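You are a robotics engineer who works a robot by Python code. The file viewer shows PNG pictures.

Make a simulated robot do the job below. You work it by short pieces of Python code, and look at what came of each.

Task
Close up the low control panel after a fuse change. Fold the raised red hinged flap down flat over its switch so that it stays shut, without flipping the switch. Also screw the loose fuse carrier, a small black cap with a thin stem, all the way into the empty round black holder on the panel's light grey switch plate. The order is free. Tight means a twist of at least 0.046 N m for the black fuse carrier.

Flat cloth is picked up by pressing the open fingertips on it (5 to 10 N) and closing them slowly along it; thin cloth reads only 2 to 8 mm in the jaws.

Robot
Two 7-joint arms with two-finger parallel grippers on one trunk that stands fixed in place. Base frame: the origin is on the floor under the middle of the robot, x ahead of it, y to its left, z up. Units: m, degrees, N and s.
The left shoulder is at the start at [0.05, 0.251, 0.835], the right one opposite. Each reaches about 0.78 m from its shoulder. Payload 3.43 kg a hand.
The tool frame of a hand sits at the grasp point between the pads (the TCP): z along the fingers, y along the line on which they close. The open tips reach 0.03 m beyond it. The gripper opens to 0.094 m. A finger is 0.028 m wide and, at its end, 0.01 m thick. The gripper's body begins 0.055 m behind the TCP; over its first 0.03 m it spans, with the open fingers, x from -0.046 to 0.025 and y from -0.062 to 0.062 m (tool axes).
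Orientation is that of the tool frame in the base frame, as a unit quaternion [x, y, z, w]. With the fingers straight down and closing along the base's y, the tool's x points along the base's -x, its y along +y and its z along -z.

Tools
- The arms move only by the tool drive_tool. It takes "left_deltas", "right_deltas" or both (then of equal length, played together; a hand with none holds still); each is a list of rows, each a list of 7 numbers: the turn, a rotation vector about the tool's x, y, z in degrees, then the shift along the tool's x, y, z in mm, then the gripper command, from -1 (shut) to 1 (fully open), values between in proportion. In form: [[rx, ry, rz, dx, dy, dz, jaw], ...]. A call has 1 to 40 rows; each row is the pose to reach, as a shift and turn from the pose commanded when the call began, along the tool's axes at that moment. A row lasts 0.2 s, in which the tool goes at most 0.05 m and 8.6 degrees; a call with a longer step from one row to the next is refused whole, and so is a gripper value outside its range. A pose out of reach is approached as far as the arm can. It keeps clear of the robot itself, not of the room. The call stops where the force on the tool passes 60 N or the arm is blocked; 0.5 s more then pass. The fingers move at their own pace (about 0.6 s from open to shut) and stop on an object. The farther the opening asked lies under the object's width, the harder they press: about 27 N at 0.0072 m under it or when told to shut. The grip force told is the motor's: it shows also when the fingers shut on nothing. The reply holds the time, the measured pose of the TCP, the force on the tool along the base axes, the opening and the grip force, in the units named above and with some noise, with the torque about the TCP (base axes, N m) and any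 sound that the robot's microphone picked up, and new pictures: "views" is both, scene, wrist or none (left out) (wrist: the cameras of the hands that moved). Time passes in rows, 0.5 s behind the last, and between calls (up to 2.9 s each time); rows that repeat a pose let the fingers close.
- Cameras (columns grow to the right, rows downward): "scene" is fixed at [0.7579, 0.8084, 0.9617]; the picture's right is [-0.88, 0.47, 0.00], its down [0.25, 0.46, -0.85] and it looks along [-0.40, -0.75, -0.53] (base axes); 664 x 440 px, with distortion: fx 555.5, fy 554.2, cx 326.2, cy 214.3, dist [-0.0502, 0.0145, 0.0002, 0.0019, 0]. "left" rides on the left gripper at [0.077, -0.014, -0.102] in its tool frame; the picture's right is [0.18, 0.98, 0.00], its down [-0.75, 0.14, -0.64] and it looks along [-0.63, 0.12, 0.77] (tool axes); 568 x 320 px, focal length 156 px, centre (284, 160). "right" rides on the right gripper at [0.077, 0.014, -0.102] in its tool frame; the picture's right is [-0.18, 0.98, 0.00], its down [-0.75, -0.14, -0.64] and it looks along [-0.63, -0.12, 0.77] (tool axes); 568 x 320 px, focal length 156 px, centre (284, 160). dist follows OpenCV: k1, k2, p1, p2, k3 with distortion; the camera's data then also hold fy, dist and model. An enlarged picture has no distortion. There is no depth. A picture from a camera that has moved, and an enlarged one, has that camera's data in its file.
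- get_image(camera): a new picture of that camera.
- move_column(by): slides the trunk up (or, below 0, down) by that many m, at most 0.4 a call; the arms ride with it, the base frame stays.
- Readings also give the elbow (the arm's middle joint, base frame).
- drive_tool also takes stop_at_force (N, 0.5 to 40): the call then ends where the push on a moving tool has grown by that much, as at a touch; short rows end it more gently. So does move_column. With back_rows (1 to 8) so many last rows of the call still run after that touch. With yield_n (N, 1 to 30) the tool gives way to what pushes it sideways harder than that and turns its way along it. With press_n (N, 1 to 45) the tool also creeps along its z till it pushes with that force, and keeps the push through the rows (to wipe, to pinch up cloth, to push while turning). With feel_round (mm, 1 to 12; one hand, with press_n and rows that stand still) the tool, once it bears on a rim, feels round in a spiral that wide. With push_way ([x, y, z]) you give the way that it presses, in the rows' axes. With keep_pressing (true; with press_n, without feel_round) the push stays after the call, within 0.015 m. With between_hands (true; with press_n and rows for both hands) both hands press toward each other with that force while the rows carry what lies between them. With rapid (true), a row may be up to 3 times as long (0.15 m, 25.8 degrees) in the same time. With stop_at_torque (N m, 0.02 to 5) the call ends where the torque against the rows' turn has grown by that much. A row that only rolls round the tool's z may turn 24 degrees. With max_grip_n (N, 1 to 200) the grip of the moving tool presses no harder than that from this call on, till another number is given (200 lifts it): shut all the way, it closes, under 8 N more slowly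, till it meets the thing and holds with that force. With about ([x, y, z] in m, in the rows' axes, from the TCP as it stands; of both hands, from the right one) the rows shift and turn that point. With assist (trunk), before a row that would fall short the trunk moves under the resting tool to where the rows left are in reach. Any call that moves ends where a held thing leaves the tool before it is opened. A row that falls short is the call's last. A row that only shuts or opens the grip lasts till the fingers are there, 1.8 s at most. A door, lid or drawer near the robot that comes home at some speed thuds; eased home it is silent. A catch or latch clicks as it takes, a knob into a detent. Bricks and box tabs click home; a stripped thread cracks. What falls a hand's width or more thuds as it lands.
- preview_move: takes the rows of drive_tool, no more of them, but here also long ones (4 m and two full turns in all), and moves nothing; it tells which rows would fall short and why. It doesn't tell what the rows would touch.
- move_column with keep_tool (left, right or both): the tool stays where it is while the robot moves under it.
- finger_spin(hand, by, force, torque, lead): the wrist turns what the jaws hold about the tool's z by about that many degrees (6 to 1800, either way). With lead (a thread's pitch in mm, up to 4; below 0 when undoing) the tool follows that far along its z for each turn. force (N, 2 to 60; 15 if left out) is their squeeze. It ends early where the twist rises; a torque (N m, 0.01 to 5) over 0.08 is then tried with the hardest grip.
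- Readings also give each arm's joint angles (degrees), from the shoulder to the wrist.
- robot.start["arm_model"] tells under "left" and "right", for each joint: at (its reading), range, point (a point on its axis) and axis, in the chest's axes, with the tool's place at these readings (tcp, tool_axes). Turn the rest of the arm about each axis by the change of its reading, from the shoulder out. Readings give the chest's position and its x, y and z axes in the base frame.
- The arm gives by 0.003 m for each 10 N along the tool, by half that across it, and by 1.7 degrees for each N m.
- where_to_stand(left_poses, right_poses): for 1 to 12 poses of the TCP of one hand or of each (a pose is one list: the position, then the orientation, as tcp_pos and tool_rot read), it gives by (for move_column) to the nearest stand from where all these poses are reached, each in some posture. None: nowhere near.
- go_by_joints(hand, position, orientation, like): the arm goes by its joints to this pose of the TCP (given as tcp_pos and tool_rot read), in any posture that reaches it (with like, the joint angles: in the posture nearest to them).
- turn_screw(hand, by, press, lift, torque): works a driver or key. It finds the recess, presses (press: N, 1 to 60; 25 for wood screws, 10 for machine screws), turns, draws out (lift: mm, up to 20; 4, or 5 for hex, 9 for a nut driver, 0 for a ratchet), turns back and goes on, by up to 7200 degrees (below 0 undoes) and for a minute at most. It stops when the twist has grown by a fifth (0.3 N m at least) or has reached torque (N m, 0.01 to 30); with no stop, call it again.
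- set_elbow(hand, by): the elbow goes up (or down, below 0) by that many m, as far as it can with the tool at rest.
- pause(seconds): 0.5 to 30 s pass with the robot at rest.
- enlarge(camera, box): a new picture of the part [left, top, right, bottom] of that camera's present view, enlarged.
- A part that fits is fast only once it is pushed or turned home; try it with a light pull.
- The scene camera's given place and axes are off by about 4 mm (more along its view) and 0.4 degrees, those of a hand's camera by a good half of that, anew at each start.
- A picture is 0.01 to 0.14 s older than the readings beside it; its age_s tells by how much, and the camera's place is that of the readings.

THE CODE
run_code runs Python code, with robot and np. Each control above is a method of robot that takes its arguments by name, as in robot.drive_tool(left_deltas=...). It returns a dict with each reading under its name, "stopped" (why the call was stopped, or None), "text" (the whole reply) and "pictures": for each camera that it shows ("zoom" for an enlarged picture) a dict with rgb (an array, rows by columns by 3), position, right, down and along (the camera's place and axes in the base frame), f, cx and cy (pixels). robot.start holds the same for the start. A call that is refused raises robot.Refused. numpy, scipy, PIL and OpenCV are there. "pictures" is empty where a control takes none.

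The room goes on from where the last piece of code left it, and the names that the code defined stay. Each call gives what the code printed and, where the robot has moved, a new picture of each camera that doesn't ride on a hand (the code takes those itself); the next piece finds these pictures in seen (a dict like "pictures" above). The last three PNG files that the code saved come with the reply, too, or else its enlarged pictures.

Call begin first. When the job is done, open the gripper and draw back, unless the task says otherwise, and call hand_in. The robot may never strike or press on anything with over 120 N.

Request:
begin()

```text
The code runs in /workdir/runs/start0.
t: 0.0
left_tcp_pos: [0.2585, 0.3899, 0.7032]
left_tool_rot: [0.0, 1.0, -0.001, 0.0]
left_wrist_force: [-0.5, 0.0, 0.1]
left_wrist_torque: [-0.02, 0.02, 0.02]
left_grip_width: 0.0942
left_gripper_force: 0.1
left_joint angles: [25.1, 118.5, -24.4, 135.8, 110.8, -74.4, 30.7]
left_elbow: [0.0135, 0.5175, 0.963]
right_tcp_pos: [0.4008, 0.0445, 0.7366]
right_tool_rot: [0.001, 1.0, 0.001, 0.0]
right_wrist_force: [0.0, 0.0, -0.5]
right_wrist_torque: [-0.01, 0.02, -0.02]
right_grip_width: 0.0939
right_gripper_force: 0.1
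right_joint angles: [116.0, -0.2, -103.5, 82.0, -62.1, 81.5, -102.9]
right_elbow: [0.3232, -0.2266, 0.9591]
trunk travel left (down, up): [-0.05, 0.382]
chest position: [-0.0005, -0.0005, 0.8342]
chest axes: [[1.0, 0.0, 0.0], [0.0, 1.0, 0.0], [0.0, 0.0, 1.0]]
at 0 s; pictures: scene
```

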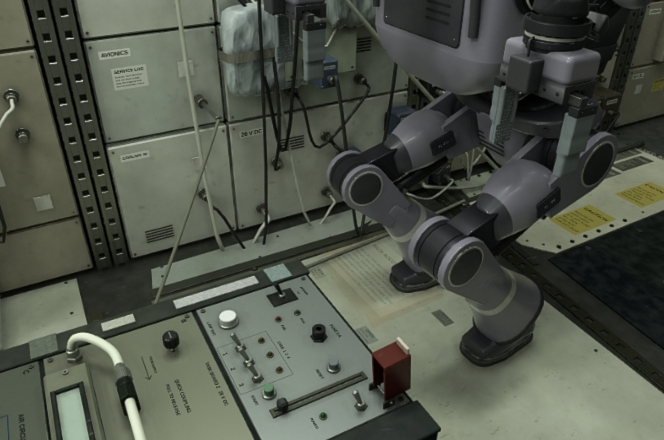

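```python
from PIL import Image
import json
print(robot.start.keys())
print(robot.start['arm_model'])
def save(p,name,scale=1):
    im=Image.fromarray(np.asarray(p['rgb']).astype(np.uint8))
    if scale!=1: im=im.resize((int(im.width*scale),int(im.height*scale)),Image.LANCZOS)
    im.save(name)
r=robot.enlarge(camera='scene',box=[180,250,460,440])
print(r['text'])
save(r['pictures']['zoom'],'z.png')
for c in ['left','right']:
    r=robot.get_image(camera=c)
    print({k:v for k,v in r['pictures'][c].items() if k!='rgb'})
    save(r['pictures'][c],c+'.png',2)
```

```text
dict_keys(['stopped', 'text', 't', 'left_tcp_pos', 'left_tool_rot', 'left_wrist_force', 'left_wrist_torque', 'left_grip_width', 'left_gripper_force', 'left_joint angles', 'left_elbow', 'right_tcp_pos', 'right_tool_rot', 'right_wrist_force', 'right_wrist_torque', 'right_grip_width', 'right_gripper_force', 'right_joint angles', 'right_elbow', 'trunk travel left (down, up)', 'chest position', 'chest axes', 'pictures', 'arm_model'])
{'left': {'at': [25.13, 118.47, -24.38, 135.77, 110.84, -74.43, 30.74], 'range': [[-66.0, 170.0], [-23.0, 147.0], [-147.0, 147.0], [2.0, 144.0], [-164.0, 164.0], [-115.0, 115.0], [-172.0, 172.0]], 'point': [[0.05, 0.1867, 0.0], [0.05, 0.2511, 0.0], [0.0319, 0.3296, 0.0385], [0.0093, 0.5167, 0.1296], [0.0968, 0.4864, 0.1117], [0.2589, 0.3899, 0.0591], [0.2589, 0.3899, 0.0041]], 'axis': [[0.0, -1.0, 0.0], [0.9054, 0.0, 0.4247], [0.2024, -0.8791, -0.4315], [-0.0337, 0.4341, -0.9002], [-0.8278, 0.4926, 0.2686], [-0.5114, -0.8593, -0.0001], [0.0001, -0.0001, 1.0]], 'slides': [False, False, False, False, False, False, False], 'tcp': [0.2589, 0.3899, -0.1309], 'tool_axes': [[-1.0, 0.0003, 0.0001], [0.0003, 1.0, 0.0001], [-0.0001, 0.0001, -1.0]]}, 'right': {'at': [115.98, -0.24, -103.52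, 82.0, -62.06, 81.45, -102.91], 'range': [[-66.0, 170.0], [-23.0, 147.0], [-147.0, 147.0], [2.0, 144.0], [-164.0, 164.0], [-115.0, 115.0], [-172.0, 172.0]], 'point': [[0.05, -0.1867, 0.0], [0.05, -0.2511, 0.0], [0.1303, -0.2508, 0.0391], [0.3195, -0.2305, 0.1261], [0.3576, -0.1443, 0.1217], [0.4012, 0.0444, 0.0925], [0.4012, 0.0443, 0.0375]], 'axis': [[0.0, -1.0, 0.0], [0.438, 0.0, -0.899], [0.899, 0.0041, 0.438], [-0.4267, 0.2338, 0.8736], [0.2229, 0.9634, -0.149], [-0.9743, 0.2254, 0.0001], [-0.0002, -0.0003, -1.0]], 'slides': [False, False, False, False, False, False, False], 'tcp': [0.4012, 0.0443, -0.0975], 'tool_axes': [[-1.0, 0.002, 0.0002], [0.002, 1.0, -0.0003], [-0.0002, -0.0003, -1.0]]}}
2.28 times; it has an f, cx and cy of its own
{'position': array([0.1835, 0.3756, 0.806 ]), 'right': array([-0.1837,  0.983 , -0.0018]), 'down': array([0.7541, 0.142 , 0.6413]), 'along': array([ 0.6306,  0.1165, -0.7673]), 'f': 156.1, 'cx': 284.0, 'cy': 160.0, 'age_s': 0.053}
{'position': array([0.324 , 0.0588, 0.8385]), 'right': array([ 1.862e-01,  9.825e-01, -6.000e-04]), 'down': array([ 0.7542, -0.1425,  0.6409]), 'along': array([ 0.6297, -0.1197, -0.7676]), 'f': 156.1, 'cx': 284.0, 'cy': 160.0, 'age_s': 0.023}
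at 0 s; pictures: z.png, left.png, right.png
```

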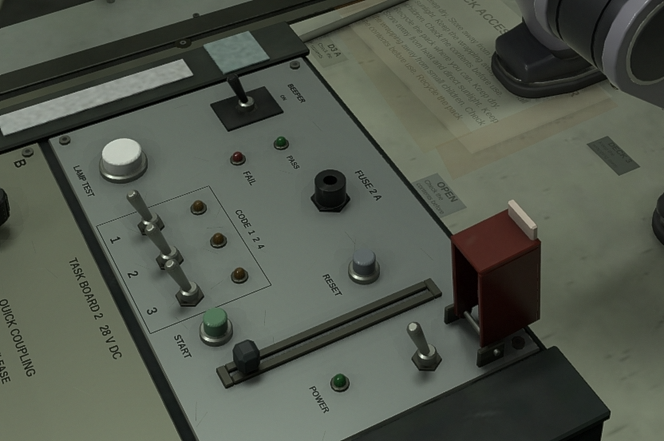

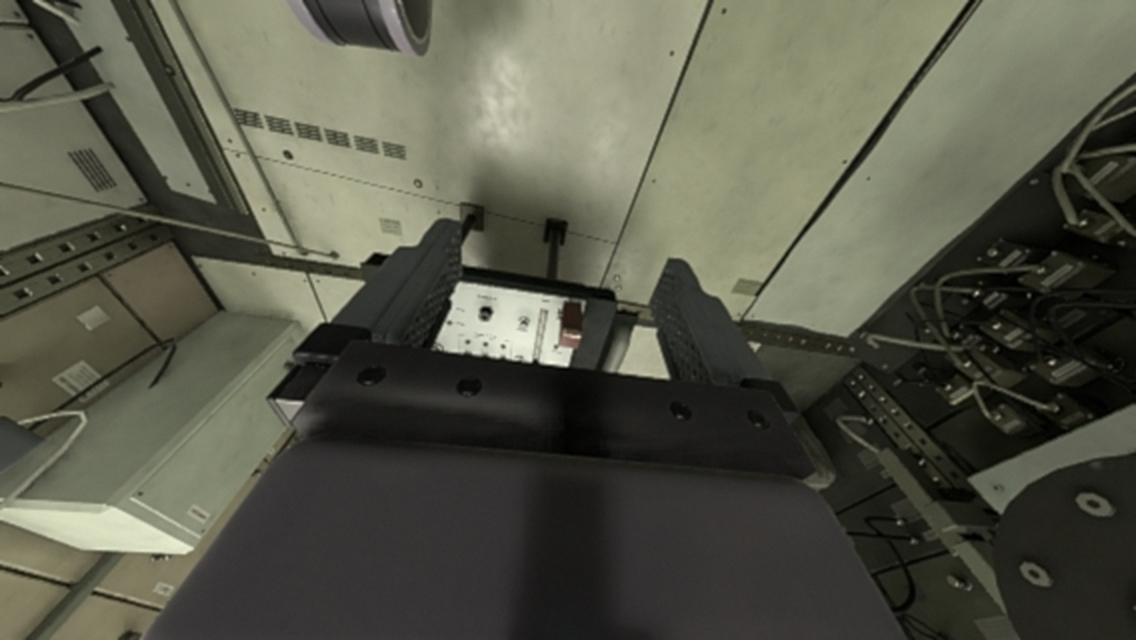

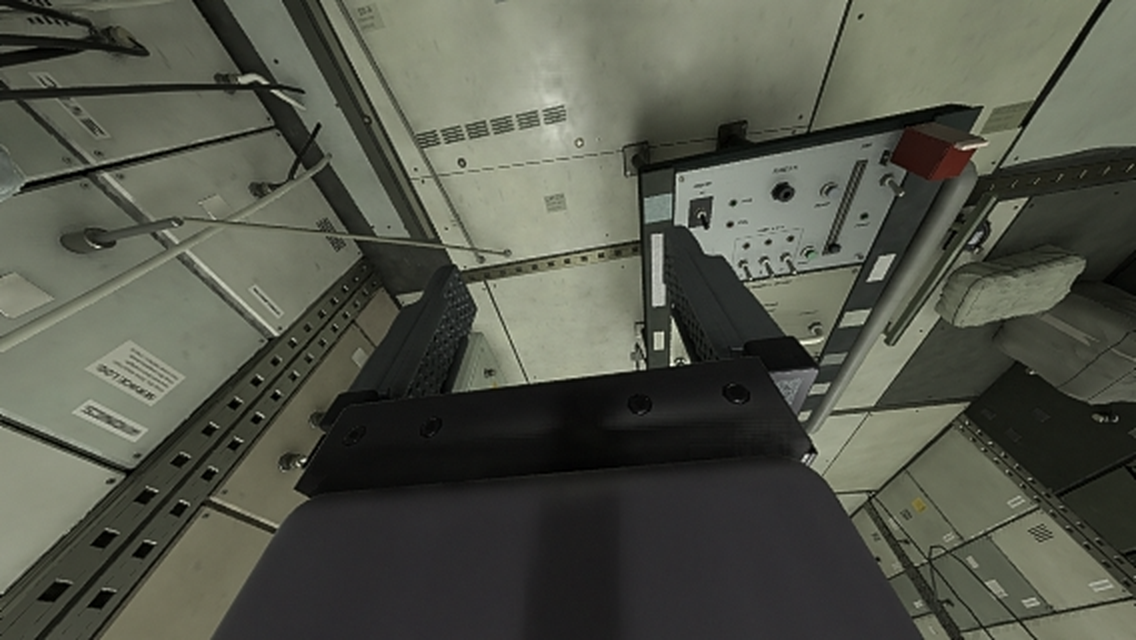

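```python
r=robot.enlarge(camera='scene',box=[120,300,230,380]); save(r['pictures']['zoom'],'z1.png')
r=robot.enlarge(camera='scene',box=[330,325,440,435]); save(r['pictures']['zoom'],'z2.png')
r=robot.enlarge(camera='scene',box=[0,250,300,440]); save(r['pictures']['zoom'],'z3.png')
print({k:v for k,v in r['pictures']['zoom'].items() if k!='rgb'})
print({k:v for k,v in robot.start['pictures']['scene'].items() if k!='rgb'})
```

```text
{'position': array([0.7579, 0.8084, 0.9617]), 'right': array([-0.8802,  0.4747,  0.    ]), 'down': array([ 0.2496,  0.4628, -0.8506]), 'along': array([-0.4038, -0.7487, -0.5258]), 'f': 1194.1, 'cx': 720.2, 'cy': -62.9, 'age_s': 0.039}
{'position': array([0.7579, 0.8084, 0.9617]), 'right': array([-0.8802,  0.4747,  0.    ]), 'down': array([ 0.2496,  0.4628, -0.8506]), 'along': array([-0.4038, -0.7487, -0.5258]), 'f': 555.5, 'cx': 326.2, 'cy': 214.3, 'fy': 554.2, 'dist': array([-0.0502,  0.0145,  0.0002,  0.0019,  0.    ]), 'model': 'radial', 'age_s': 0.039}
at 0 s; pictures: z1.png, z2.png, z3.png
```

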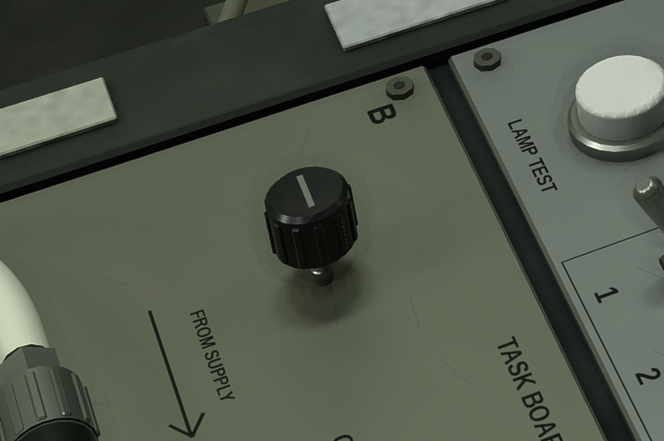

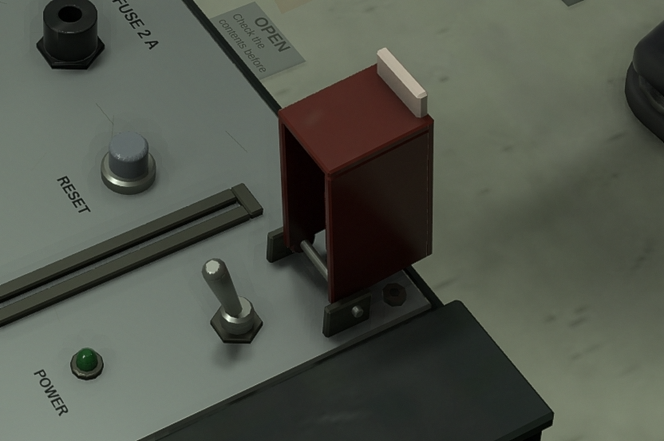

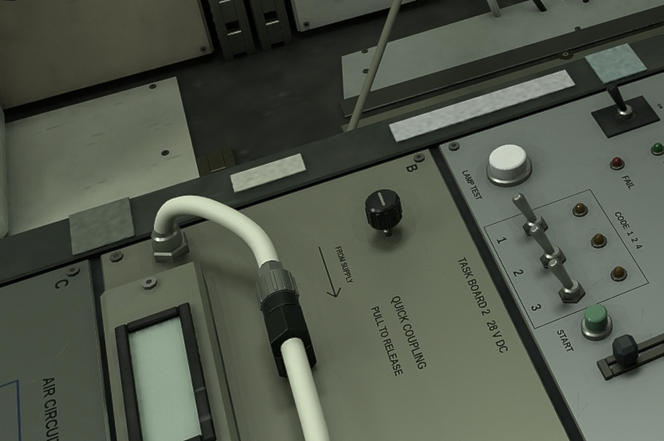

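```python
import cv2
from scipy.spatial.transform import Rotation as Rot
np.set_printoptions(precision=4,suppress=True,linewidth=150)
def ray(p,u,v):
    if 'dist' in p and p.get('dist') is not None:
        K=np.array([[p['f'],0,p['cx']],[0,p.get('fy',p['f']),p['cy']],[0,0,1]])
        x,y=cv2.undistortPoints(np.array([[[u,v]]],float),K,np.array(p['dist']))[0,0]
    else:
        x=(u-p['cx'])/p['f']; y=(v-p['cy'])/p['f']
    d=np.array(p['along'])+x*np.array(p['right'])+y*np.array(p['down'])
    return np.array(p['position']),d/np.linalg.norm(d)
def tri(rays):
    A=np.zeros((3,3));b=np.zeros(3)
    for o,d in rays:
        M=np.eye(3)-np.outer(d,d);A+=M;b+=M@o
    X=np.linalg.solve(A,b)
    return X,[float(np.linalg.norm(np.cross(X-o,d))) for o,d in rays]
def proj(p,X):
    q=np.array(X)-np.array(p['position'])
    x=q@p['right']/(q@p['along']);y=q@p['down']/(q@p['along'])
    if p.get('dist') is not None:
        k1,k2,p1,p2,k3=p['dist'];r2=x*x+y*y;s=1+k1*r2+k2*r2*r2
        x,y=x*s+2*p1*x*y+p2*(r2+2*x*x),y*s+p1*(r2+2*y*y)+2*p2*x*y
    return np.array([p['cx']+p['f']*x,p['cy']+p.get('fy',p['f'])*y])
def onz(r,z):
    o,d=r; return o+d*(z-o[2])/d[2]
def zoom(cam,box,name=None):
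    p=robot.enlarge(camera=cam,box=[int(b) for b in box])['pictures']['zoom']
    if name: save(p,name)
    return p
S0=zoom('scene',[180,250,460,440])
R0=zoom('right',[320,40,500,160],'r0.png')
L0=zoom('left',[200,120,320,200],'l0.png')
print(R0['rgb'].shape,L0['rgb'].shape)
```

```text
(320, 568, 3) (320, 568, 3)
at 0 s; pictures: r0.png, l0.png
```

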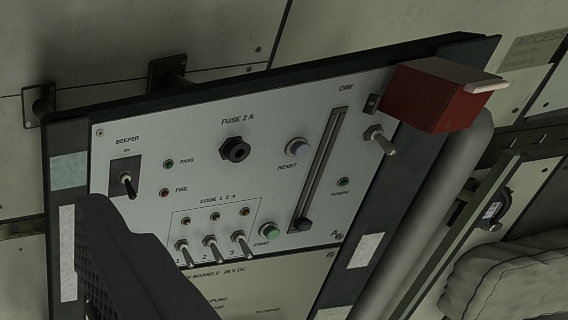

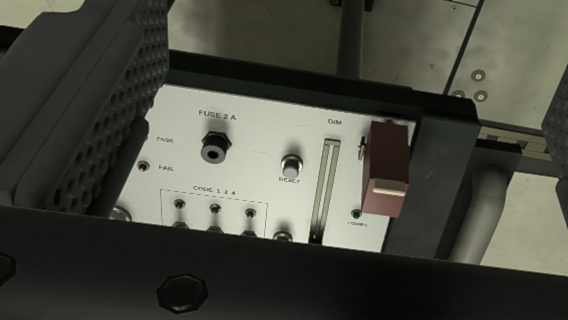

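```python
pts={'holder':[(S0,330,178),(R0,239,153),(L0,213,154.5)],
'fail':[(S0,238,157),(R0,164,193),(L0,143,166)],
'power':[(S0,340,381),(R0,344,182),(L0,356,214)],
'reset':[(S0,364,258),(R0,302,149),(L0,291,169)],
'lamp1':[(S0,198,206),(R0,186,221),(L0,179,204)],
'lamp3':[(S0,239,274),(R0,245,212),(L0,251,213)],
'screw':[(S0,295,65),(R0,99,132)],
'tog':[(S0,414,327),(R0,392,152)],
'tab':[(S0,522,211),(R0,490,87),(L0,391,191)],
}
for k,v in pts.items():
    X,e=tri([ray(*a) for a in v]);print(k,X,np.round(e,4))
```

```text
holder [0.5035 0.3066 0.4345] [0.0045 0.0018 0.0033]
fail [0.5383 0.2486 0.4203] [0.0049 0.002  0.0034]
power [0.5609 0.4273 0.4203] [0.0044 0.001  0.0036]
reset [0.5132 0.3672 0.4286] [0.004  0.0011 0.0031]
lamp1 [0.5764 0.2765 0.4203] [0.0045 0.0015 0.0035]
lamp3 [0.5769 0.3371 0.4201] [0.0043 0.0017 0.0029]
screw [0.464  0.1808 0.4153] [0.0031 0.0031]
tog [0.522 0.437 0.446] [0.0027 0.0027]
tab [0.4596 0.4356 0.4976] [0.0033 0.0016 0.0023]
at 0 s; pictures: none, as the robot has not moved
```

```python
S1=zoom('scene',[120,300,230,380])
foot=onz(ray(S1,322,280),0.417);print(foot)
for z in [0.44,0.45,0.455,0.46]: print(onz(ray(S1,307,195),z))
print(S1['f'], np.linalg.norm(foot-S1['position']))
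for nm,uv in {'holder':(330,178),'fail':(238,157),'power':(340,381)}.items():
    print(nm,onz(ray(S0,*uv),0.42 if nm!='holder' else 0.4345))
q=[0,1,0,0]
for P in [[foot[0],foot[1],0.45],[0.5035,0.3066,0.46]]:
    print(robot.where_to_stand(left_poses=[P+q])['text'])
```

```text
[0.6865 0.2429 0.417 ]
[0.6852 0.2371 0.44  ]
[0.6866 0.248  0.45  ]
[0.6873 0.2535 0.455 ]
[0.688 0.259 0.46 ]
2989.0 0.7883916771043717
holder [0.5014 0.3112 0.4345]
fail [0.5361 0.2538 0.42  ]
power [0.5587 0.4313 0.42  ]
by: None
by: 0.0
at 0 s; pictures: scene, 011_zoom.png
```

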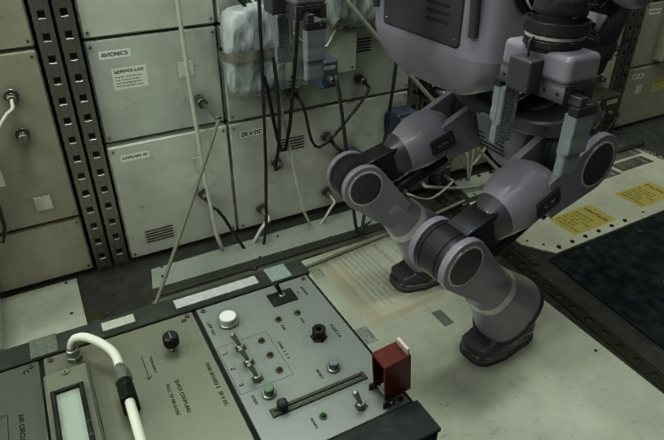

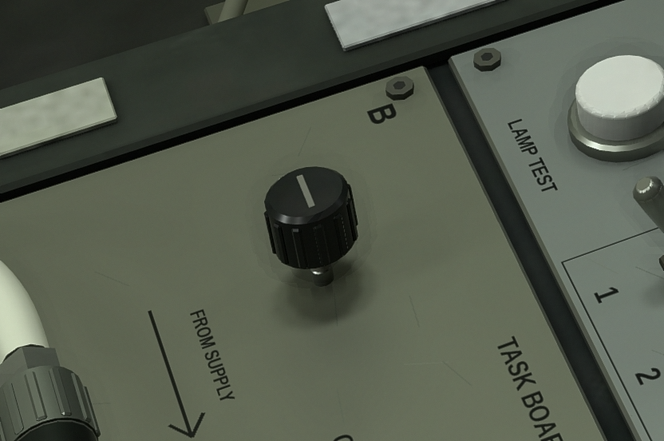

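```python
def Rtool(tilt=0,yaw=0,roll=0):
    # tilt: fingers lean toward +x (before yaw about base z); roll about tool z
    R0_=Rot.from_quat([0,1,0,0])
    return Rot.from_euler('z',yaw,degrees=True)*Rot.from_euler('y',-tilt,degrees=True)*R0_*Rot.from_euler('z',roll,degrees=True)
print(Rtool(30).as_matrix())
for t in [10,15,20,25,30,35,40]:
    print(t,robot.where_to_stand(left_poses=[[0.690,0.243,0.45]+list(Rtool(t).as_quat())])['text'])
ST={'r':robot.start}
JAW={'left':1.0,'right':1.0}
def upd(r):
    if 'left_tcp_pos' in r: ST['r']=r
    return r
def pose(h):
    r=ST['r'];return np.array(r[h+'_tcp_pos']),Rot.from_quat(r[h+'_tool_rot'])
def rows_to(h,P,R=None,jaw=None,step=0.03,astep=6,hold=0,start=None):
    p0,R0_=pose(h) if start is None else start
    if R is None:R=R0_
    if jaw is None: jaw=JAW[h]
    d=R0_.inv().apply(np.array(P)-p0); rv=(R0_.inv()*R).as_rotvec(degrees=True)
    n=int(max(1,np.ceil(np.linalg.norm(d)/step),np.ceil(np.linalg.norm(rv)/astep)))
    rows=[list(rv*i/n)+list(d*1000*i/n)+[jaw] for i in range(1,n+1)]
    return [[float(x) for x in r] for r in rows+[rows[-1]]*hold]
def brief(r,h):
    print('t',r['t'],'stop',r['stopped'],'pos',np.array(r[h+'_tcp_pos']),'q',np.array(r[h+'_tool_rot']),'F',r[h+'_wrist_force'],'T',r[h+'_wrist_torque'],'w',r[h+'_grip_width'],'g',r[h+'_gripper_force'])
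def go(h,P,R=None,jaw=None,step=0.03,astep=6,hold=1,full=False,**kw):
    rows=rows_to(h,P,R,jaw,step,astep,hold)
    if jaw is not None: JAW[h]=jaw
    r=upd(robot.drive_tool(**{h+'_deltas':rows},views='none',**kw))
    if full: print(r['text'])
    else: brief(r,h)
    return r
Z=zoom('scene',[470,60,620,190],'fing.png')
```

```text
[[-0.866  0.     0.5  ]
 [ 0.     1.     0.   ]
 [-0.5    0.    -0.866]]
10 by: None
15 by: None
20 by: None
25 by: None
30 by: None
35 by: None
40 by: None
at 0 s; pictures: scene, fing.png
```

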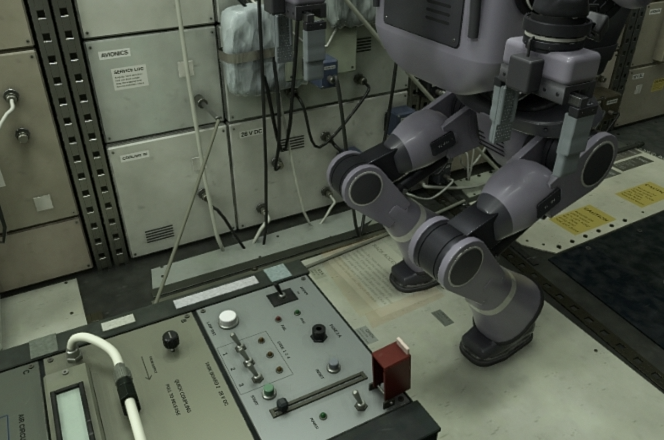

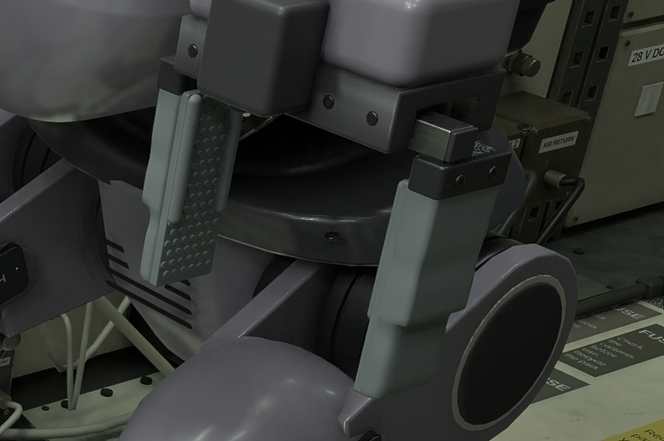

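```python
for t in [45,50,60,70]:
    print(t,robot.where_to_stand(left_poses=[[0.690,0.243,0.45]+list(Rtool(t).as_quat())])['text'])
for x in [0.58,0.6,0.62,0.64,0.66,0.68]:
    print(x,[robot.where_to_stand(left_poses=[[x,0.243,0.45]+list(Rtool(t).as_quat())])['text'] for t in [0,15,30,45]])
rows=rows_to('left',[0.69,0.243,0.45],Rtool(30))
print(robot.preview_move(left_deltas=rows)['text'])
```

```text
45 by: None
50 by: None
60 by: 0.0
70 by: None
0.58 ['by: None', 'by: 0.0', 'by: 0.0', 'by: 0.0']
0.6 ['by: None', 'by: 0.0', 'by: 0.0', 'by: 0.0']
0.62 ['by: None', 'by: None', 'by: 0.0', 'by: 0.0']
0.64 ['by: None', 'by: None', 'by: 0.0', 'by: 0.0']
0.66 ['by: None', 'by: None', 'by: None', 'by: 0.0']
0.68 ['by: None', 'by: None', 'by: None', 'by: 0.0']
every row is in reach
at 0 s; pictures: scene
```

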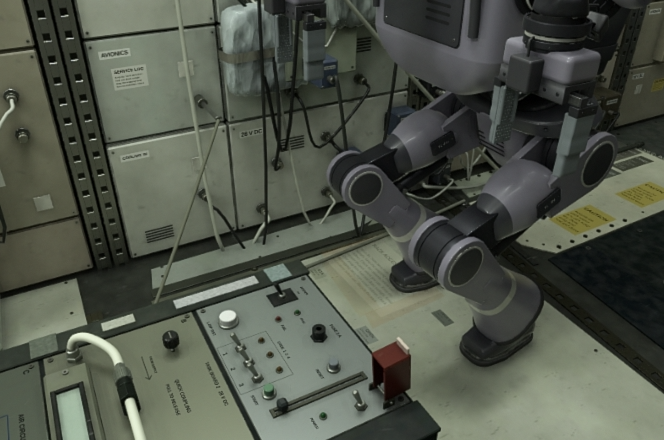

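```python
for t in [0,5,10,15,20,25,30]:
    rows=rows_to('left',[0.69,0.243,0.455],Rtool(t))
    print(t,robot.preview_move(left_deltas=rows)['text'])
```

```text
0 left hand would fall short: row 16, 17, 18 (row 16: the arm is stretched; short by 0.028 m and 0.0 degrees; no clear posture reaches the last pose from here; with assist the robot looks for a place from which the rows are in reach)
5 left hand would fall short: row 16, 17, 18 (row 16: the arm is stretched; short by 0.013 m and 0.0 degrees; no clear posture reaches the last pose from here; with assist the robot looks for a place from which the rows are in reach)
10 left hand would fall short: row 17, 18 (row 17: the arm is stretched; short by 0.026 m and 1.0 degrees; no clear posture reaches the last pose from here; with assist the robot looks for a place from which the rows are in reach)
15 left hand would fall short: row 17, 18 (row 17: the arm is stretched; short by 0.011 m and 0.0 degrees; no clear posture reaches the last pose from here; with assist the robot looks for a place from which the rows are in reach)
20 left hand would fall short: row 18 (row 18: the arm is stretched; short by 0.025 m and 1.0 degrees; no clear posture reaches the last pose from here; with assist the robot looks for a place from which the rows are in reach)
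25 left hand would fall short: row 18 (row 18: the arm is stretched; short by 0.011 m and 0.0 degrees; the last pose is in reach with the trunk moved by -0.05 m; with assist the robot looks for a place from which the rows are in reach)
30 every row is in reach
at 0 s; pictures: scene
```

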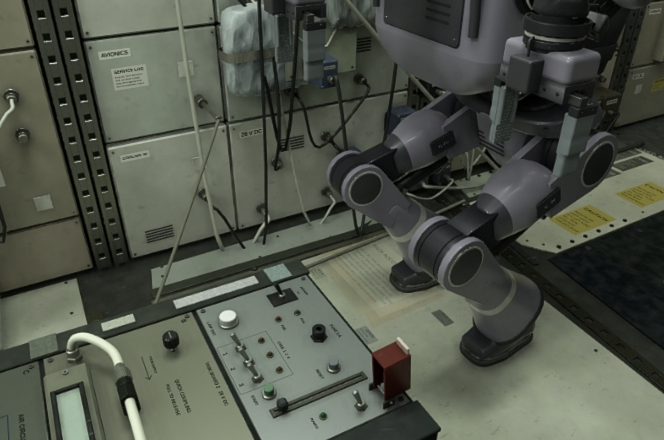

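```python
r=upd(robot.move_column(by=-0.05));print(r['text'])
r=go('left',[0.47,0.34,0.62],Rtool(0),full=True)
A1=robot.get_image(camera='left')['pictures']['left'];save(A1,'a1.png',2)
```

```text
t: 1.2
left_tcp_pos: [0.2596, 0.3882, 0.655]
left_tool_rot: [0.0, 1.0, -0.001, 0.0]
left_wrist_force: [-0.2, -0.2, 0.0]
left_wrist_torque: [0.03, 0.01, 0.02]
left_grip_width: 0.0942
left_gripper_force: 0.1
left_joint angles: [25.2, 118.5, -24.3, 135.8, 110.9, -74.5, 30.8]
left_elbow: [0.0061, 0.5175, 0.9126]
right_tcp_pos: [0.4023, 0.0433, 0.6868]
right_tool_rot: [0.001, 1.0, 0.001, 0.0]
right_wrist_force: [-0.5, 0.1, -0.1]
right_wrist_torque: [0.01, 0.02, -0.01]
right_grip_width: 0.0939
right_gripper_force: 0.2
right_joint angles: [116.1, -0.2, -103.6, 82.0, -61.9, 81.4, -103.0]
right_elbow: [0.3178, -0.23, 0.9115]
trunk travel left (down, up): [0.0, 0.432]
chest position: [0.0002, -0.0005, 0.7835]
chest axes: [[1.0, 0.0, 0.0], [0.0, 1.0, 0.0], [0.0, 0.0, 1.0]]
t: 3.5
left_tcp_pos: [0.4707, 0.3412, 0.6184]
left_tool_rot: [0.0, 1.0, -0.001, 0.0]
left_wrist_force: [0.8, -0.3, -0.5]
left_wrist_torque: [-0.05, -0.01, -0.03]
left_grip_width: 0.0942
left_gripper_force: 0.2
left_joint angles: [-47.7, 136.6, 31.0, 93.5, 120.8, -64.9, 27.3]
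left_elbow: [0.2289, 0.449, 0.9205]
right_tcp_pos: [0.4023, 0.0433, 0.6869]
right_tool_rot: [0.001, 1.0, 0.001, 0.0]
right_wrist_force: [-0.4, 0.4, 0.3]
right_wrist_torque: [0.0, 0.0, -0.01]
right_grip_width: 0.0939
right_gripper_force: 0.1
right_joint angles: [116.2, -0.2, -103.6, 82.0, -61.9, 81.5, -103.0]
right_elbow: [0.3196, -0.2301, 0.9126]
left joints allow a turn about the tool's z of: [200.0, -150.0]
trunk travel left (down, up): [0.0, 0.432]
chest position: [-0.0003, 0.0005, 0.7842]
chest axes: [[1.0, -0.0001, 0.0], [0.0001, 1.0, 0.0], [0.0, 0.0, 1.0]]
at 4 s; pictures: scene, a1.png
```

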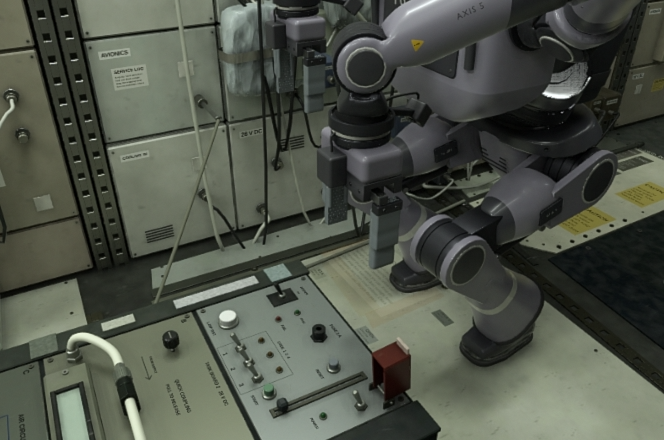

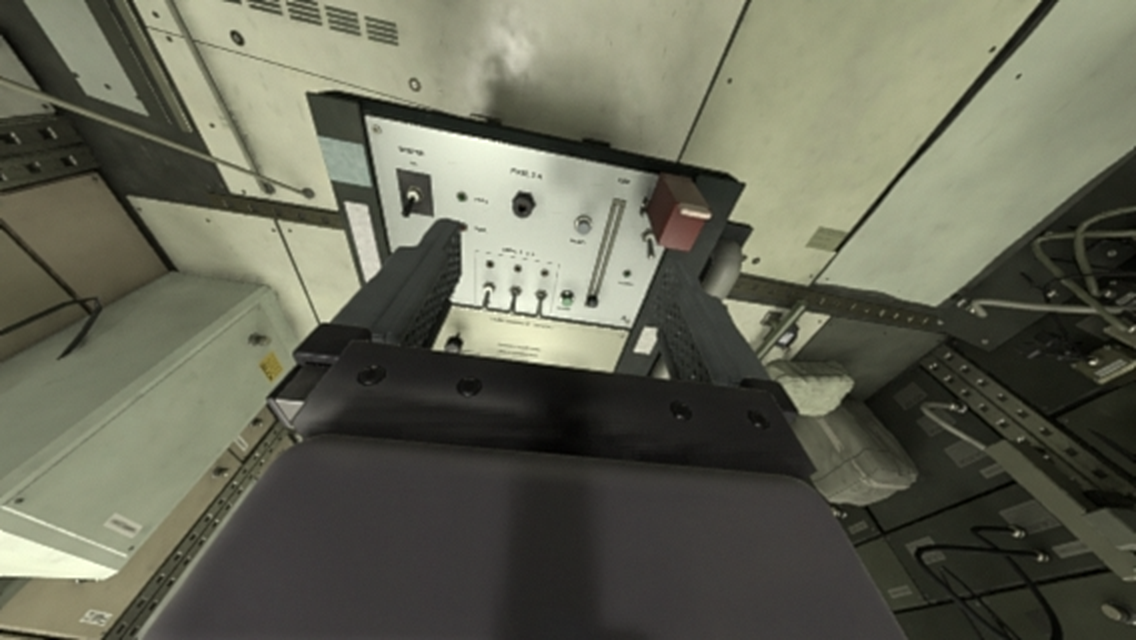

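```python
for i in range(5):
    r=robot.get_image(camera='left'); p=r['pictures']['left']; print(p['position'],p['along'],p['right'], [k for k in r.keys()] if i==0 else '')
for i in range(4):
    r=upd(robot.pause(seconds=0.5)); brief(r,'left')
    p=robot.get_image(camera='left')['pictures']['left']; print('   ',p['position'],p['along'])
Z=zoom('left',[180,50,370,180],'z.png');print(Z['f'],Z['rgb'].shape,Z['position'])
```

```text
[0.3929 0.327  0.7215] [ 0.6297  0.119  -0.7677] [-0.1839  0.9829  0.0014] ['stopped', 'text', 'taken', 'pictures']
[0.3929 0.327  0.7215] [ 0.6297  0.119  -0.7677] [-0.1839  0.9829  0.0014] 
[0.3929 0.327  0.7215] [ 0.6297  0.119  -0.7677] [-0.1839  0.9829  0.0014] 
[0.3929 0.327  0.7215] [ 0.6297  0.119  -0.7677] [-0.1839  0.9829  0.0014] 
[0.3929 0.327  0.7215] [ 0.6297  0.119  -0.7677] [-0.1839  0.9829  0.0014] 
t 4.0 stop None pos [0.4705 0.3412 0.6184] q [ 0.     1.    -0.001  0.   ] F [-0.4, 0.8, 0.5] T [0.02, 0.01, 0.0] w 0.0942 g 0.0
    [0.3927 0.3269 0.7214] [ 0.6299  0.119  -0.7675]
t 4.5 stop None pos [0.4705 0.3412 0.6184] q [ 0.     1.    -0.001  0.   ] F [-1.1, -0.2, -0.5] T [-0.01, -0.04, 0.01] w 0.0942 g 0.0
    [0.3926 0.3269 0.7215] [ 0.63    0.119  -0.7675]
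t 5.0 stop None pos [0.4705 0.3412 0.6184] q [ 0.     1.    -0.001  0.   ] F [0.2, -0.7, -0.2] T [-0.01, 0.02, 0.03] w 0.0942 g 0.0
    [0.3926 0.3269 0.7215] [ 0.6299  0.119  -0.7675]
t 5.6 stop None pos [0.4705 0.3412 0.6184] q [ 0.     1.    -0.001  0.   ] F [-0.5, 0.1, -0.3] T [-0.01, -0.01, 0.0] w 0.0942 g 0.0
    [0.3926 0.3269 0.7214] [ 0.6299  0.119  -0.7676]
384.3 (320, 568, 3) [0.3926 0.3269 0.7214]
at 6 s; pictures: scene, z.png
```

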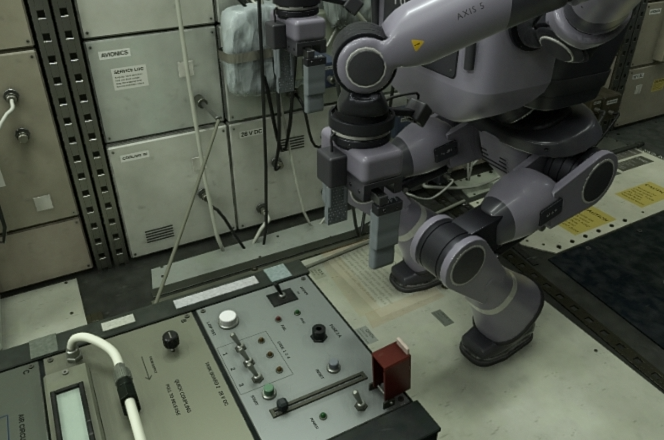

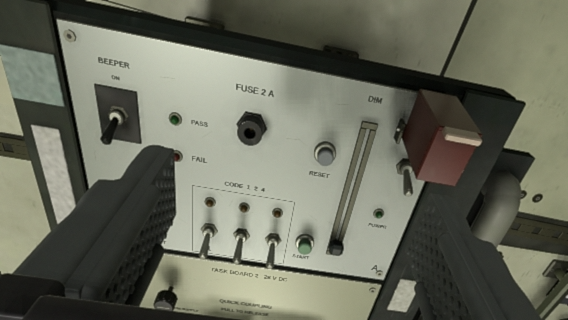

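```python
def look(cam,X,mag=3,name=None):
    p=robot.get_image(camera=cam)['pictures'][cam]
    H,W=p['rgb'].shape[:2]
    u,v=proj(p,X); w=W/mag;h=H/mag
    l=min(max(u-w/2,0),W-w);t=min(max(v-h/2,0),H-h)
    return zoom(cam,[round(l),round(t),round(l)+int(w),round(t)+int(h)],name)
HOLD=np.array([0.5035,0.3066,0.4345])
VIEWS=[]
def grab(X,mag=3):
    p=look('left',X,mag); p=dict(p); p['tcp']=pose('left'); VIEWS.append(p); return p
grab([0.53,0.32,0.416])
for P,roll in [([0.53,0.31,0.57],0),([0.53,0.31,0.57],60),([0.53,0.31,0.57],120),([0.53,0.31,0.57],170)]:
    go('left',P,Rtool(0,0,roll),astep=8,hold=2)
    grab([0.53,0.32,0.416])
def sheet(ps,name,cols=2):
    ims=[np.asarray(p['rgb']) if isinstance(p,dict) else p for p in ps]
    h=max(i.shape[0] for i in ims);w=max(i.shape[1] for i in ims)
    rws=(len(ims)+cols-1)//cols
    o=np.zeros((rws*h,cols*w,3),np.uint8)
    for i,im in enumerate(ims): o[(i//cols)*h:(i//cols)*h+im.shape[0],(i%cols)*w:(i%cols)*w+im.shape[1]]=im
    Image.fromarray(o).save(name)
sheet(VIEWS[1:5],'s.png')
print(ST['r']['text'])
```

```text
t 6.7 stop None pos [0.5298 0.3121 0.5707] q [ 0.     1.    -0.001 -0.001] F [0.4, -0.3, 0.1] T [0.0, 0.0, 0.01] w 0.0942 g 0.0
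t 8.7 stop None pos [0.528  0.3096 0.5703] q [0.499 0.866 0.003 0.001] F [-0.5, -0.4, -0.3] T [0.0, -0.02, -0.03] w 0.0942 g 0.1
t 10.8 stop None pos [0.5316 0.3087 0.5693] q [0.867 0.498 0.    0.   ] F [-0.6, 0.2, 0.0] T [-0.01, 0.0, 0.01] w 0.0942 g 0.1
t 12.7 stop None pos [0.5294 0.3106 0.5694] q [0.996 0.088 0.001 0.   ] F [0.4, -0.9, -0.3] T [0.04, 0.01, -0.01] w 0.0942 g 0.1
t: 12.7
left_tcp_pos: [0.5294, 0.3106, 0.5694]
left_tool_rot: [0.996, 0.088, 0.001, 0.0]
left_wrist_force: [0.4, -0.9, -0.3]
left_mean force: [0.27, -0.13, 0.0]
left_wrist_torque: [0.04, 0.01, -0.01]
left_grip_width: 0.0942
left_gripper_force: 0.1
left_joint angles: [-65.9, 144.4, 43.0, 76.9, 118.7, -65.3, -143.2]
left_elbow: [0.2805, 0.4107, 0.8718]
right_tcp_pos: [0.4023, 0.0433, 0.687]
right_tool_rot: [0.001, 1.0, 0.001, 0.0]
right_wrist_force: [-0.3, 0.5, -0.6]
right_mean force: [0.16, 0.45, 0.23]
right_wrist_torque: [-0.01, 0.0, 0.0]
right_grip_width: 0.0939
right_gripper_force: 0.1
right_joint angles: [116.3, -0.2, -103.4, 81.8, -61.8, 81.7, -103.1]
right_elbow: [0.3186, -0.2289, 0.9103]
left joints allow a turn about the tool's z of: [30.0, -310.0]
trunk travel left (down, up): [0.0, 0.432]
chest position: [0.0001, -0.0004, 0.7825]
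chest axes: [[1.0, 0.0, 0.0], [0.0, 1.0, 0.0], [0.0, 0.0, 1.0]]
at 13 s; pictures: scene, s.png
```

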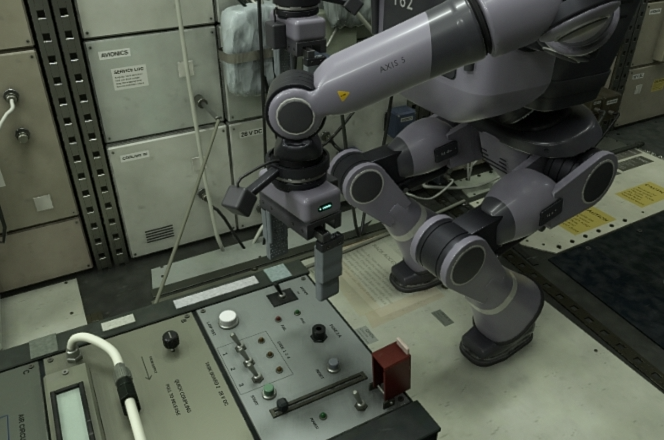

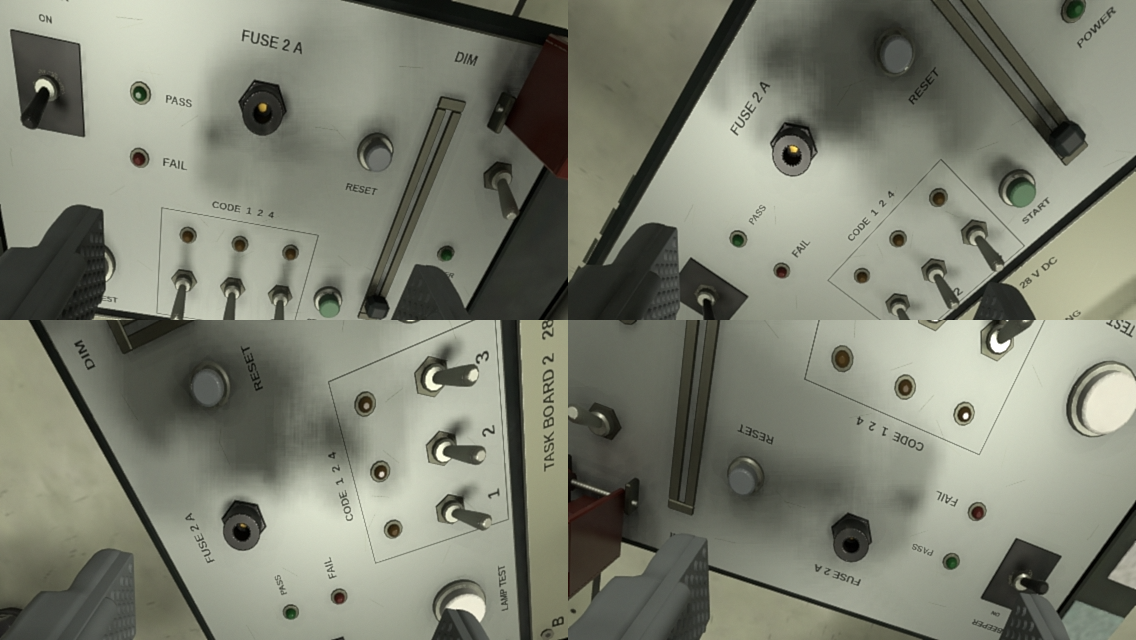

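```python
from scipy.optimize import least_squares
def ortho(p,z,x0,x1,y0,y1,res=0.00025):
    xs=np.arange(x0,x1,res);ys=np.arange(y0,y1,res)
    Y,X=np.meshgrid(ys,xs)   # rows = x, cols = y
    Q=np.stack([X,Y,np.full_like(X,z)],-1)-np.array(p['position'])
    a=Q@p['along'];u=p['cx']+p['f']*(Q@p['right'])/a;v=p['cy']+p['f']*(Q@p['down'])/a
    return cv2.remap(np.asarray(p['rgb']).astype(np.uint8),(u-0.5).astype(np.float32),(v-0.5).astype(np.float32),cv2.INTER_CUBIC)
O=[ortho(p,0.416,0.46,0.62,0.20,0.44,0.0005) for p in VIEWS]
sheet(O,'s.png',3)
```

```text
at 13 s; pictures: s.png
```

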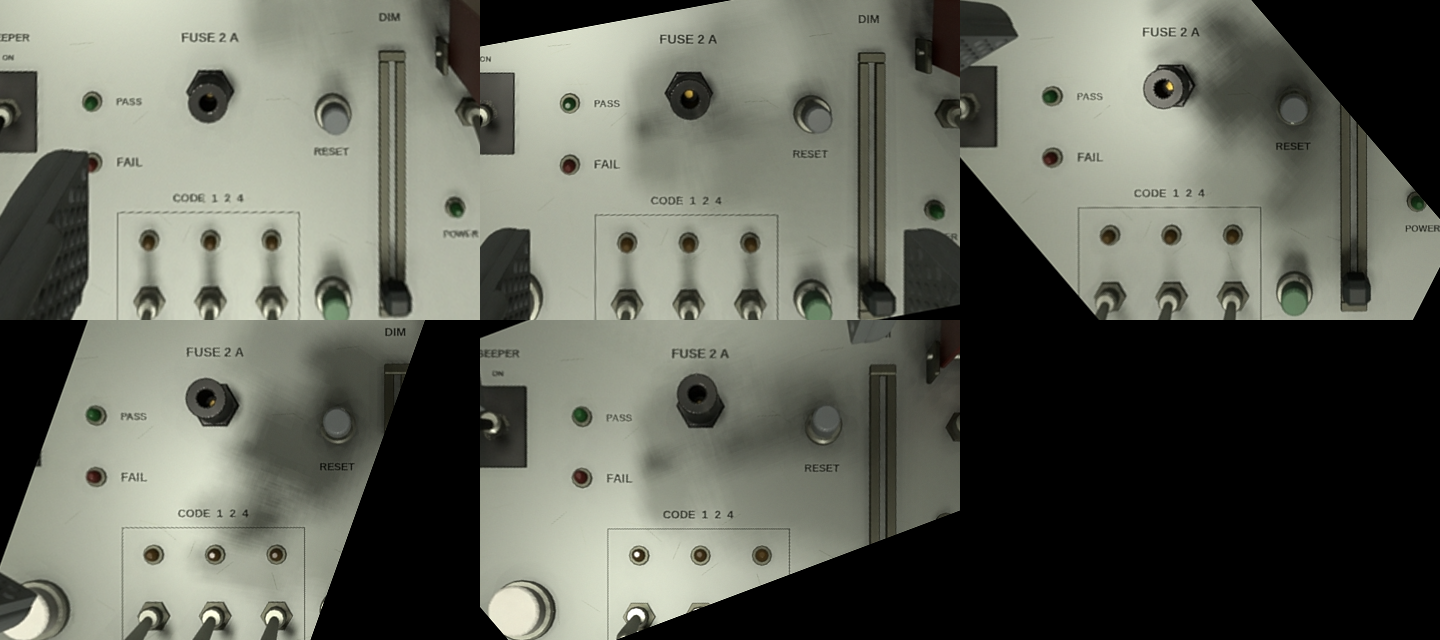

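```python
X0,Y0,RES=0.46,0.20,0.00025
def hp(im):
    g=cv2.cvtColor(im,cv2.COLOR_RGB2GRAY).astype(np.float32)+1
    return cv2.GaussianBlur(g,(0,0),1.2)/cv2.GaussianBlur(g,(0,0),10)
REF=hp(ortho(VIEWS[1],0.416,0.46,0.62,0.20,0.44,RES))
FE={'fuse':(208,39,32,9),'pass':(127,103,16,8),'fail':(127,164,16,8),'reset':(330,154,21,8),'code':(206,200,38,8),'c1':(115,215,10,10),'c2':(297,215,10,10),'dim':(388,19,14,8)}
def match(p):
    G=hp(ortho(p,0.416,0.46,0.62,0.20,0.44,RES)); G=cv2.copyMakeBorder(G,60,60,60,60,cv2.BORDER_CONSTANT,value=1)
    out={}
    for k,(c,r,w,h) in FE.items():
        c*=2;r*=2;w*=2;h*=2
        T=REF[r-h:r+h+1,c-w:c+w+1]
        m=36
        Sx=G[r-h-m+60:r+h+1+m+60,c-w-m+60:c+w+1+m+60]
        M=cv2.matchTemplate(Sx,T,cv2.TM_CCOEFF_NORMED)
        _,s,_,(i,j)=cv2.minMaxLoc(M)
        if s<0.7 or min(i,j)<1 or max(i,j)>=2*m: continue
        di=0.5*(M[j,i-1]-M[j,i+1])/(M[j,i-1]-2*M[j,i]+M[j,i+1]);dj=0.5*(M[j-1,i]-M[j+1,i])/(M[j-1,i]-2*M[j,i]+M[j+1,i])
        X=np.array([X0+(r+j+dj-m)*RES,Y0+(c+i+di-m)*RES,0.416])
        out[k]=proj(p,X)
    return out
def corr(p,m):
    # m: shift (3) and rotation (3) in camera axes
    B=np.stack([p['right'],p['down'],p['along']],1)
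    U,_,Vt=np.linalg.svd(B);B=U@Vt
    q=dict(p);q['position']=np.array(p['position'])+B@m[:3]
    B2=B@Rot.from_rotvec(m[3:6]).as_matrix()
    q['right'],q['down'],q['along']=B2.T
    return q
keys=list(FE)
def BA(views,obs):
    x0=np.r_[np.zeros(6),0.416,np.array([[X0+FE[k][1]*2*RES,Y0+FE[k][0]*2*RES] for k in keys]).ravel(),np.zeros(3*len(views))]
    def f(x):
        m=x[:6];z=x[6];P=x[7:7+2*len(keys)].reshape(-1,2);D=x[7+2*len(keys):].reshape(-1,3);o=[]
        for p,ob,d in zip(views,obs,D):
            q=corr(p,m);q['position']=q['position']+d
            for k,uv in ob.items(): o+=list((proj(q,np.r_[P[keys.index(k)],z])-uv)/0.3)
        return np.r_[o,m[:3]/0.002,m[3:]/0.004,D.ravel()/0.0006]
    s=least_squares(f,x0,x_scale=0.001)
    C=np.linalg.inv(s.jac.T@s.jac)
    x=s.x
    print('mount',x[:3]*1000,np.degrees(x[3:6]),'sd',np.sqrt(np.diag(C))[:3]*1000,'z',x[6],np.sqrt(C[6,6]),'cost',s.cost,len(s.fun))
    print('view offs',x[7+2*len(keys):].reshape(-1,3)*1000)
    return x[:6],x[6],dict(zip(keys,x[7:7+2*len(keys)].reshape(-1,2)))
OBS=[match(p) for p in VIEWS];print([list(o) for o in OBS])
ML,ZP,FP=BA(VIEWS,OBS);print(FP)
```

```text
[['fuse', 'pass', 'fail', 'reset', 'code', 'c1', 'c2', 'dim'], ['fuse', 'pass', 'fail', 'reset', 'code', 'c1', 'c2', 'dim'], ['fuse', 'pass', 'fail', 'reset', 'code', 'c1', 'c2'], ['fuse', 'pass', 'fail', 'reset', 'code', 'c1', 'c2', 'dim'], ['fuse', 'pass', 'fail', 'reset', 'code', 'c1', 'c2']]
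mount [2.4957 0.1675 0.153 ] [0.0722 0.0406 0.0115] sd [0.7025 1.4714 1.6483] z 0.4165597012898618 0.0031213527747727334 cost 7.415041090559301 97
view offs [[ 0.3298 -0.3398  0.6689]
 [-0.5055  0.6174 -0.5421]
 [ 0.3868 -0.2906 -0.1502]
 [-0.5233  0.3547 -0.1832]
 [ 0.3123 -0.3416  0.2065]]
{'fuse': array([0.4783, 0.3071]), 'pass': array([0.5102, 0.2669]), 'fail': array([0.5406, 0.267 ]), 'reset': array([0.5354, 0.3679]), 'code': array([0.5584, 0.3063]), 'c1': array([0.5659, 0.261 ]), 'c2': array([0.5658, 0.3516]), 'dim': array([0.4683, 0.3967])}
at 13 s; pictures: none, as the robot has not moved
```

```python
go('left',[0.45,0.33,0.68],Rtool(0,0,0),astep=8,hold=1)
AM=robot.start['arm_model']
def fk(h,q,chest=None):
    m=AM[h];R=Rot.identity();t=np.zeros(3);pts=[]
    for a,p,ax,qq in zip(m['at'],m['point'],m['axis'],q):
        p=np.array(p);pts.append(R.apply(p)+t)
        r=Rot.from_rotvec(np.array(ax)/np.linalg.norm(ax)*np.radians(qq-a))
        t=t+R.apply(p-r.apply(p));R=R*r
    c=np.array([0,0,0.7835]) if chest is None else np.array(chest)
    return R.apply(m['tcp'])+t+c,R*Rot.from_matrix(np.array(m['tool_axes']).T),np.array(pts)+c
print(fk('left',ST['r']['left_joint angles'])[0],ST['r']['left_joint angles'])
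def ik(h,P,R,q0,w=0.0005):
    lo,hi=np.array(AM[h]['range']).T
    def f(q):
        p,r,_=fk(h,q);return np.r_[(p-P)*100,(R.inv()*r).as_rotvec()*20,(q-q0)*w]
    s=least_squares(f,np.clip(q0,lo+1,hi-1),bounds=(lo,hi))
    p,r,pts=fk(h,s.x)
    return s.x,np.linalg.norm(p-P),pts[3]
rng=np.random.default_rng(0)
for nm,P,R in [('hover',[0.45,0.33,0.68],Rtool(0)),('holder',[0.504,0.307,0.465],Rtool(0)),('holder30',[0.49,0.307,0.48],Rtool(30)),('carrier',[0.68,0.243,0.45],Rtool(30))]:
    for q0 in [[70,30,-90,70,-60,70,0],[70,30,90,70,60,70,0],[70,30,-90,70,120,-70,0],[70,30,90,70,-120,-70,0],[40,30,-30,70,150,-70,0]]:
        q,e,el=ik('left',np.array(P),R,np.array(q0,float));print(nm,np.round(q),round(e,4),el)
```

```text
t 17.7 stop None pos [0.4513 0.3296 0.6796] q [-0.001  1.     0.     0.   ] F [-0.1, -0.5, 0.0] T [0.01, -0.02, -0.02] w 0.0942 g 0.1
[0.4499 0.3298 0.6788] [-38.8, 135.2, 33.0, 97.4, 122.9, -72.9, 29.8]
hover [  97.   58.  -84.   97.  -84.  102. -140.] 0.0 [0.2209 0.4944 0.808 ]
hover [136. -23. 138.  97.  47.  66. 134.] 0.0 [0.2532 0.147  0.9755]
hover [ 101.   59.  -88.   97.   97. -100.   39.] 0.0 [0.219  0.4947 0.8165]
hover [ 136.  -23.  138.   97. -133.  -66.  -46.] 0.0 [0.2532 0.147  0.9755]
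hover [  76.   54.  -54.   97.   85. -115.   40.] 0.0 [0.2359 0.482  0.75  ]
holder [  83.   45. -104.   80.  -92.   71. -144.] 0.0 [0.2712 0.4485 0.7506]
holder [100. -23. 134.  80.  70.  54. 133.] 0.0 [0.3277 0.1481 0.8193]
holder [  82.   45. -102.   80.   87.  -72.   35.] 0.0 [0.27   0.4492 0.7467]
holder [ 100.  -23.  134.   80. -110.  -54.  -47.] 0.0 [0.3277 0.1481 0.8193]
holder [ 59.  43. -65.  80.  68. -88.  32.] 0.0 [0.2497 0.4427 0.6721]
holder30 [  93.   58. -121.  108. -131.   47. -109.] 0.0 [0.223  0.4941 0.7815]
holder30 [111. -23. 147. 108. 129.  40.  71.] 0.0028 [0.3163 0.1448 0.8657]
holder30 [ 62.  61. -82. 108.  46. -60.  57.] 0.0 [0.1927 0.5025 0.7097]
holder30 [ 111.  -23.  147.  108.  -51.  -40. -109.] 0.0028 [0.3163 0.1448 0.8657]
holder30 [ 30.  51. -40. 108.  38. -74.  41.] 0.0 [0.1613 0.4749 0.6206]
carrier [  80.   18. -112.   42.  -95.   40. -146.] 0.0 [0.3325 0.3277 0.7261]
carrier [ 81. -20. 113.  42.  92.  39. 149.] 0.0 [0.3309 0.167  0.7286]
carrier [  78.   19. -106.   42.   80.  -42.   33.] 0.0 [0.3303 0.3302 0.7188]
carrier [ 79. -20. 110.  42. -85. -40. -31.] 0.0 [0.3296 0.1654 0.7245]
carrier [ 68.  19. -77.  42.  58. -51.  28.] 0.0 [0.3178 0.3312 0.6792]
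at 18 s; pictures: scene
```

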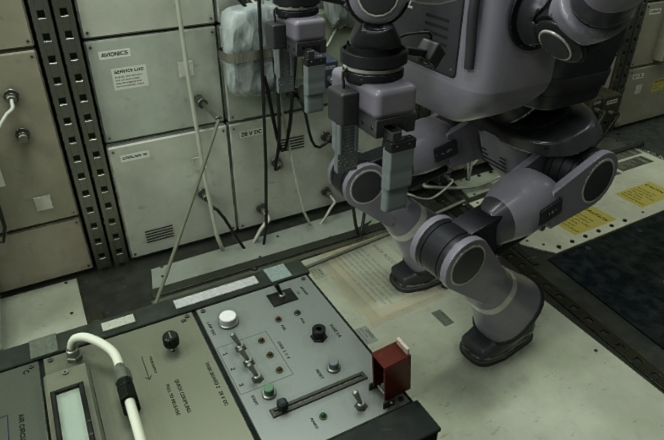

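```python
qa=np.array(ST['r']['left_joint angles']);qb,e,el=ik('left',np.array([0.45,0.33,0.68]),Rtool(0),np.array([115,55,-105,97,108,-88,35.]))
print(qb,el)
for s in np.linspace(0,1,7):
    p,r_,pts=fk('left',qa+(qb-qa)*s);print(p,r_.apply([0,0,1]),pts[3])
try:
    r=upd(robot.go_by_joints(hand='left',position=[0.45,0.33,0.68],orientation=[0,1,0,0],like=[float(x) for x in qb]));print(r['text'])
except robot.Refused as ex: print('refused',ex)
```

```text
[ 115.8145   57.4526 -108.2035   97.3741  103.9556  -92.1095   37.983 ] [0.2113 0.4918 0.8546]
[0.4499 0.3298 0.6788] [-0.0013  0.0012 -1.    ] [0.2002 0.4531 0.9436]
[0.4067 0.4609 0.7132] [ 0.0902 -0.0021 -0.9959] [0.1056 0.5011 0.9365]
[0.3614 0.5135 0.6843] [ 0.1296 -0.1425 -0.9813] [0.0482 0.5337 0.8792]
[0.3607 0.4896 0.6348] [ 0.1181 -0.3206 -0.9398] [0.0495 0.5483 0.8095]
[0.3932 0.4215 0.6135] [ 0.0415 -0.4051 -0.9133] [0.1009 0.5447 0.7697]
[0.4271 0.3553 0.6313] [-0.032  -0.3007 -0.9532] [0.1686 0.5248 0.7854]
[0.45 0.33 0.68] [-0. -0. -1.] [0.2113 0.4918 0.8546]
t: 23.2
left_tcp_pos: [0.4513, 0.3298, 0.6792]
left_tool_rot: [0.001, 1.0, -0.001, -0.001]
left_wrist_force: [-0.1, -0.5, 0.1]
left_wrist_torque: [-0.01, -0.02, -0.02]
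left_grip_width: 0.0942
left_gripper_force: 0.0
left_joint angles: [111.6, 58.1, -103.1, 97.5, 102.0, -93.8, 38.4]
left_elbow: [0.2108, 0.4924, 0.8481]
right_tcp_pos: [0.4023, 0.0433, 0.6867]
right_tool_rot: [0.001, 1.0, 0.001, 0.0]
right_wrist_force: [-0.4, -0.1, -0.2]
right_wrist_torque: [0.03, 0.0, 0.01]
right_grip_width: 0.0939
right_gripper_force: 0.0
right_joint angles: [115.9, -0.2, -103.7, 82.1, -62.1, 81.2, -102.9]
right_elbow: [0.318, -0.2299, 0.9138]
trunk travel left (down, up): [0.0, 0.432]
chest position: [-0.0003, 0.0002, 0.7867]
chest axes: [[1.0, 0.0, 0.0], [0.0, 1.0, 0.0], [0.0, 0.0, 1.0]]
at 23 s; pictures: scene
```

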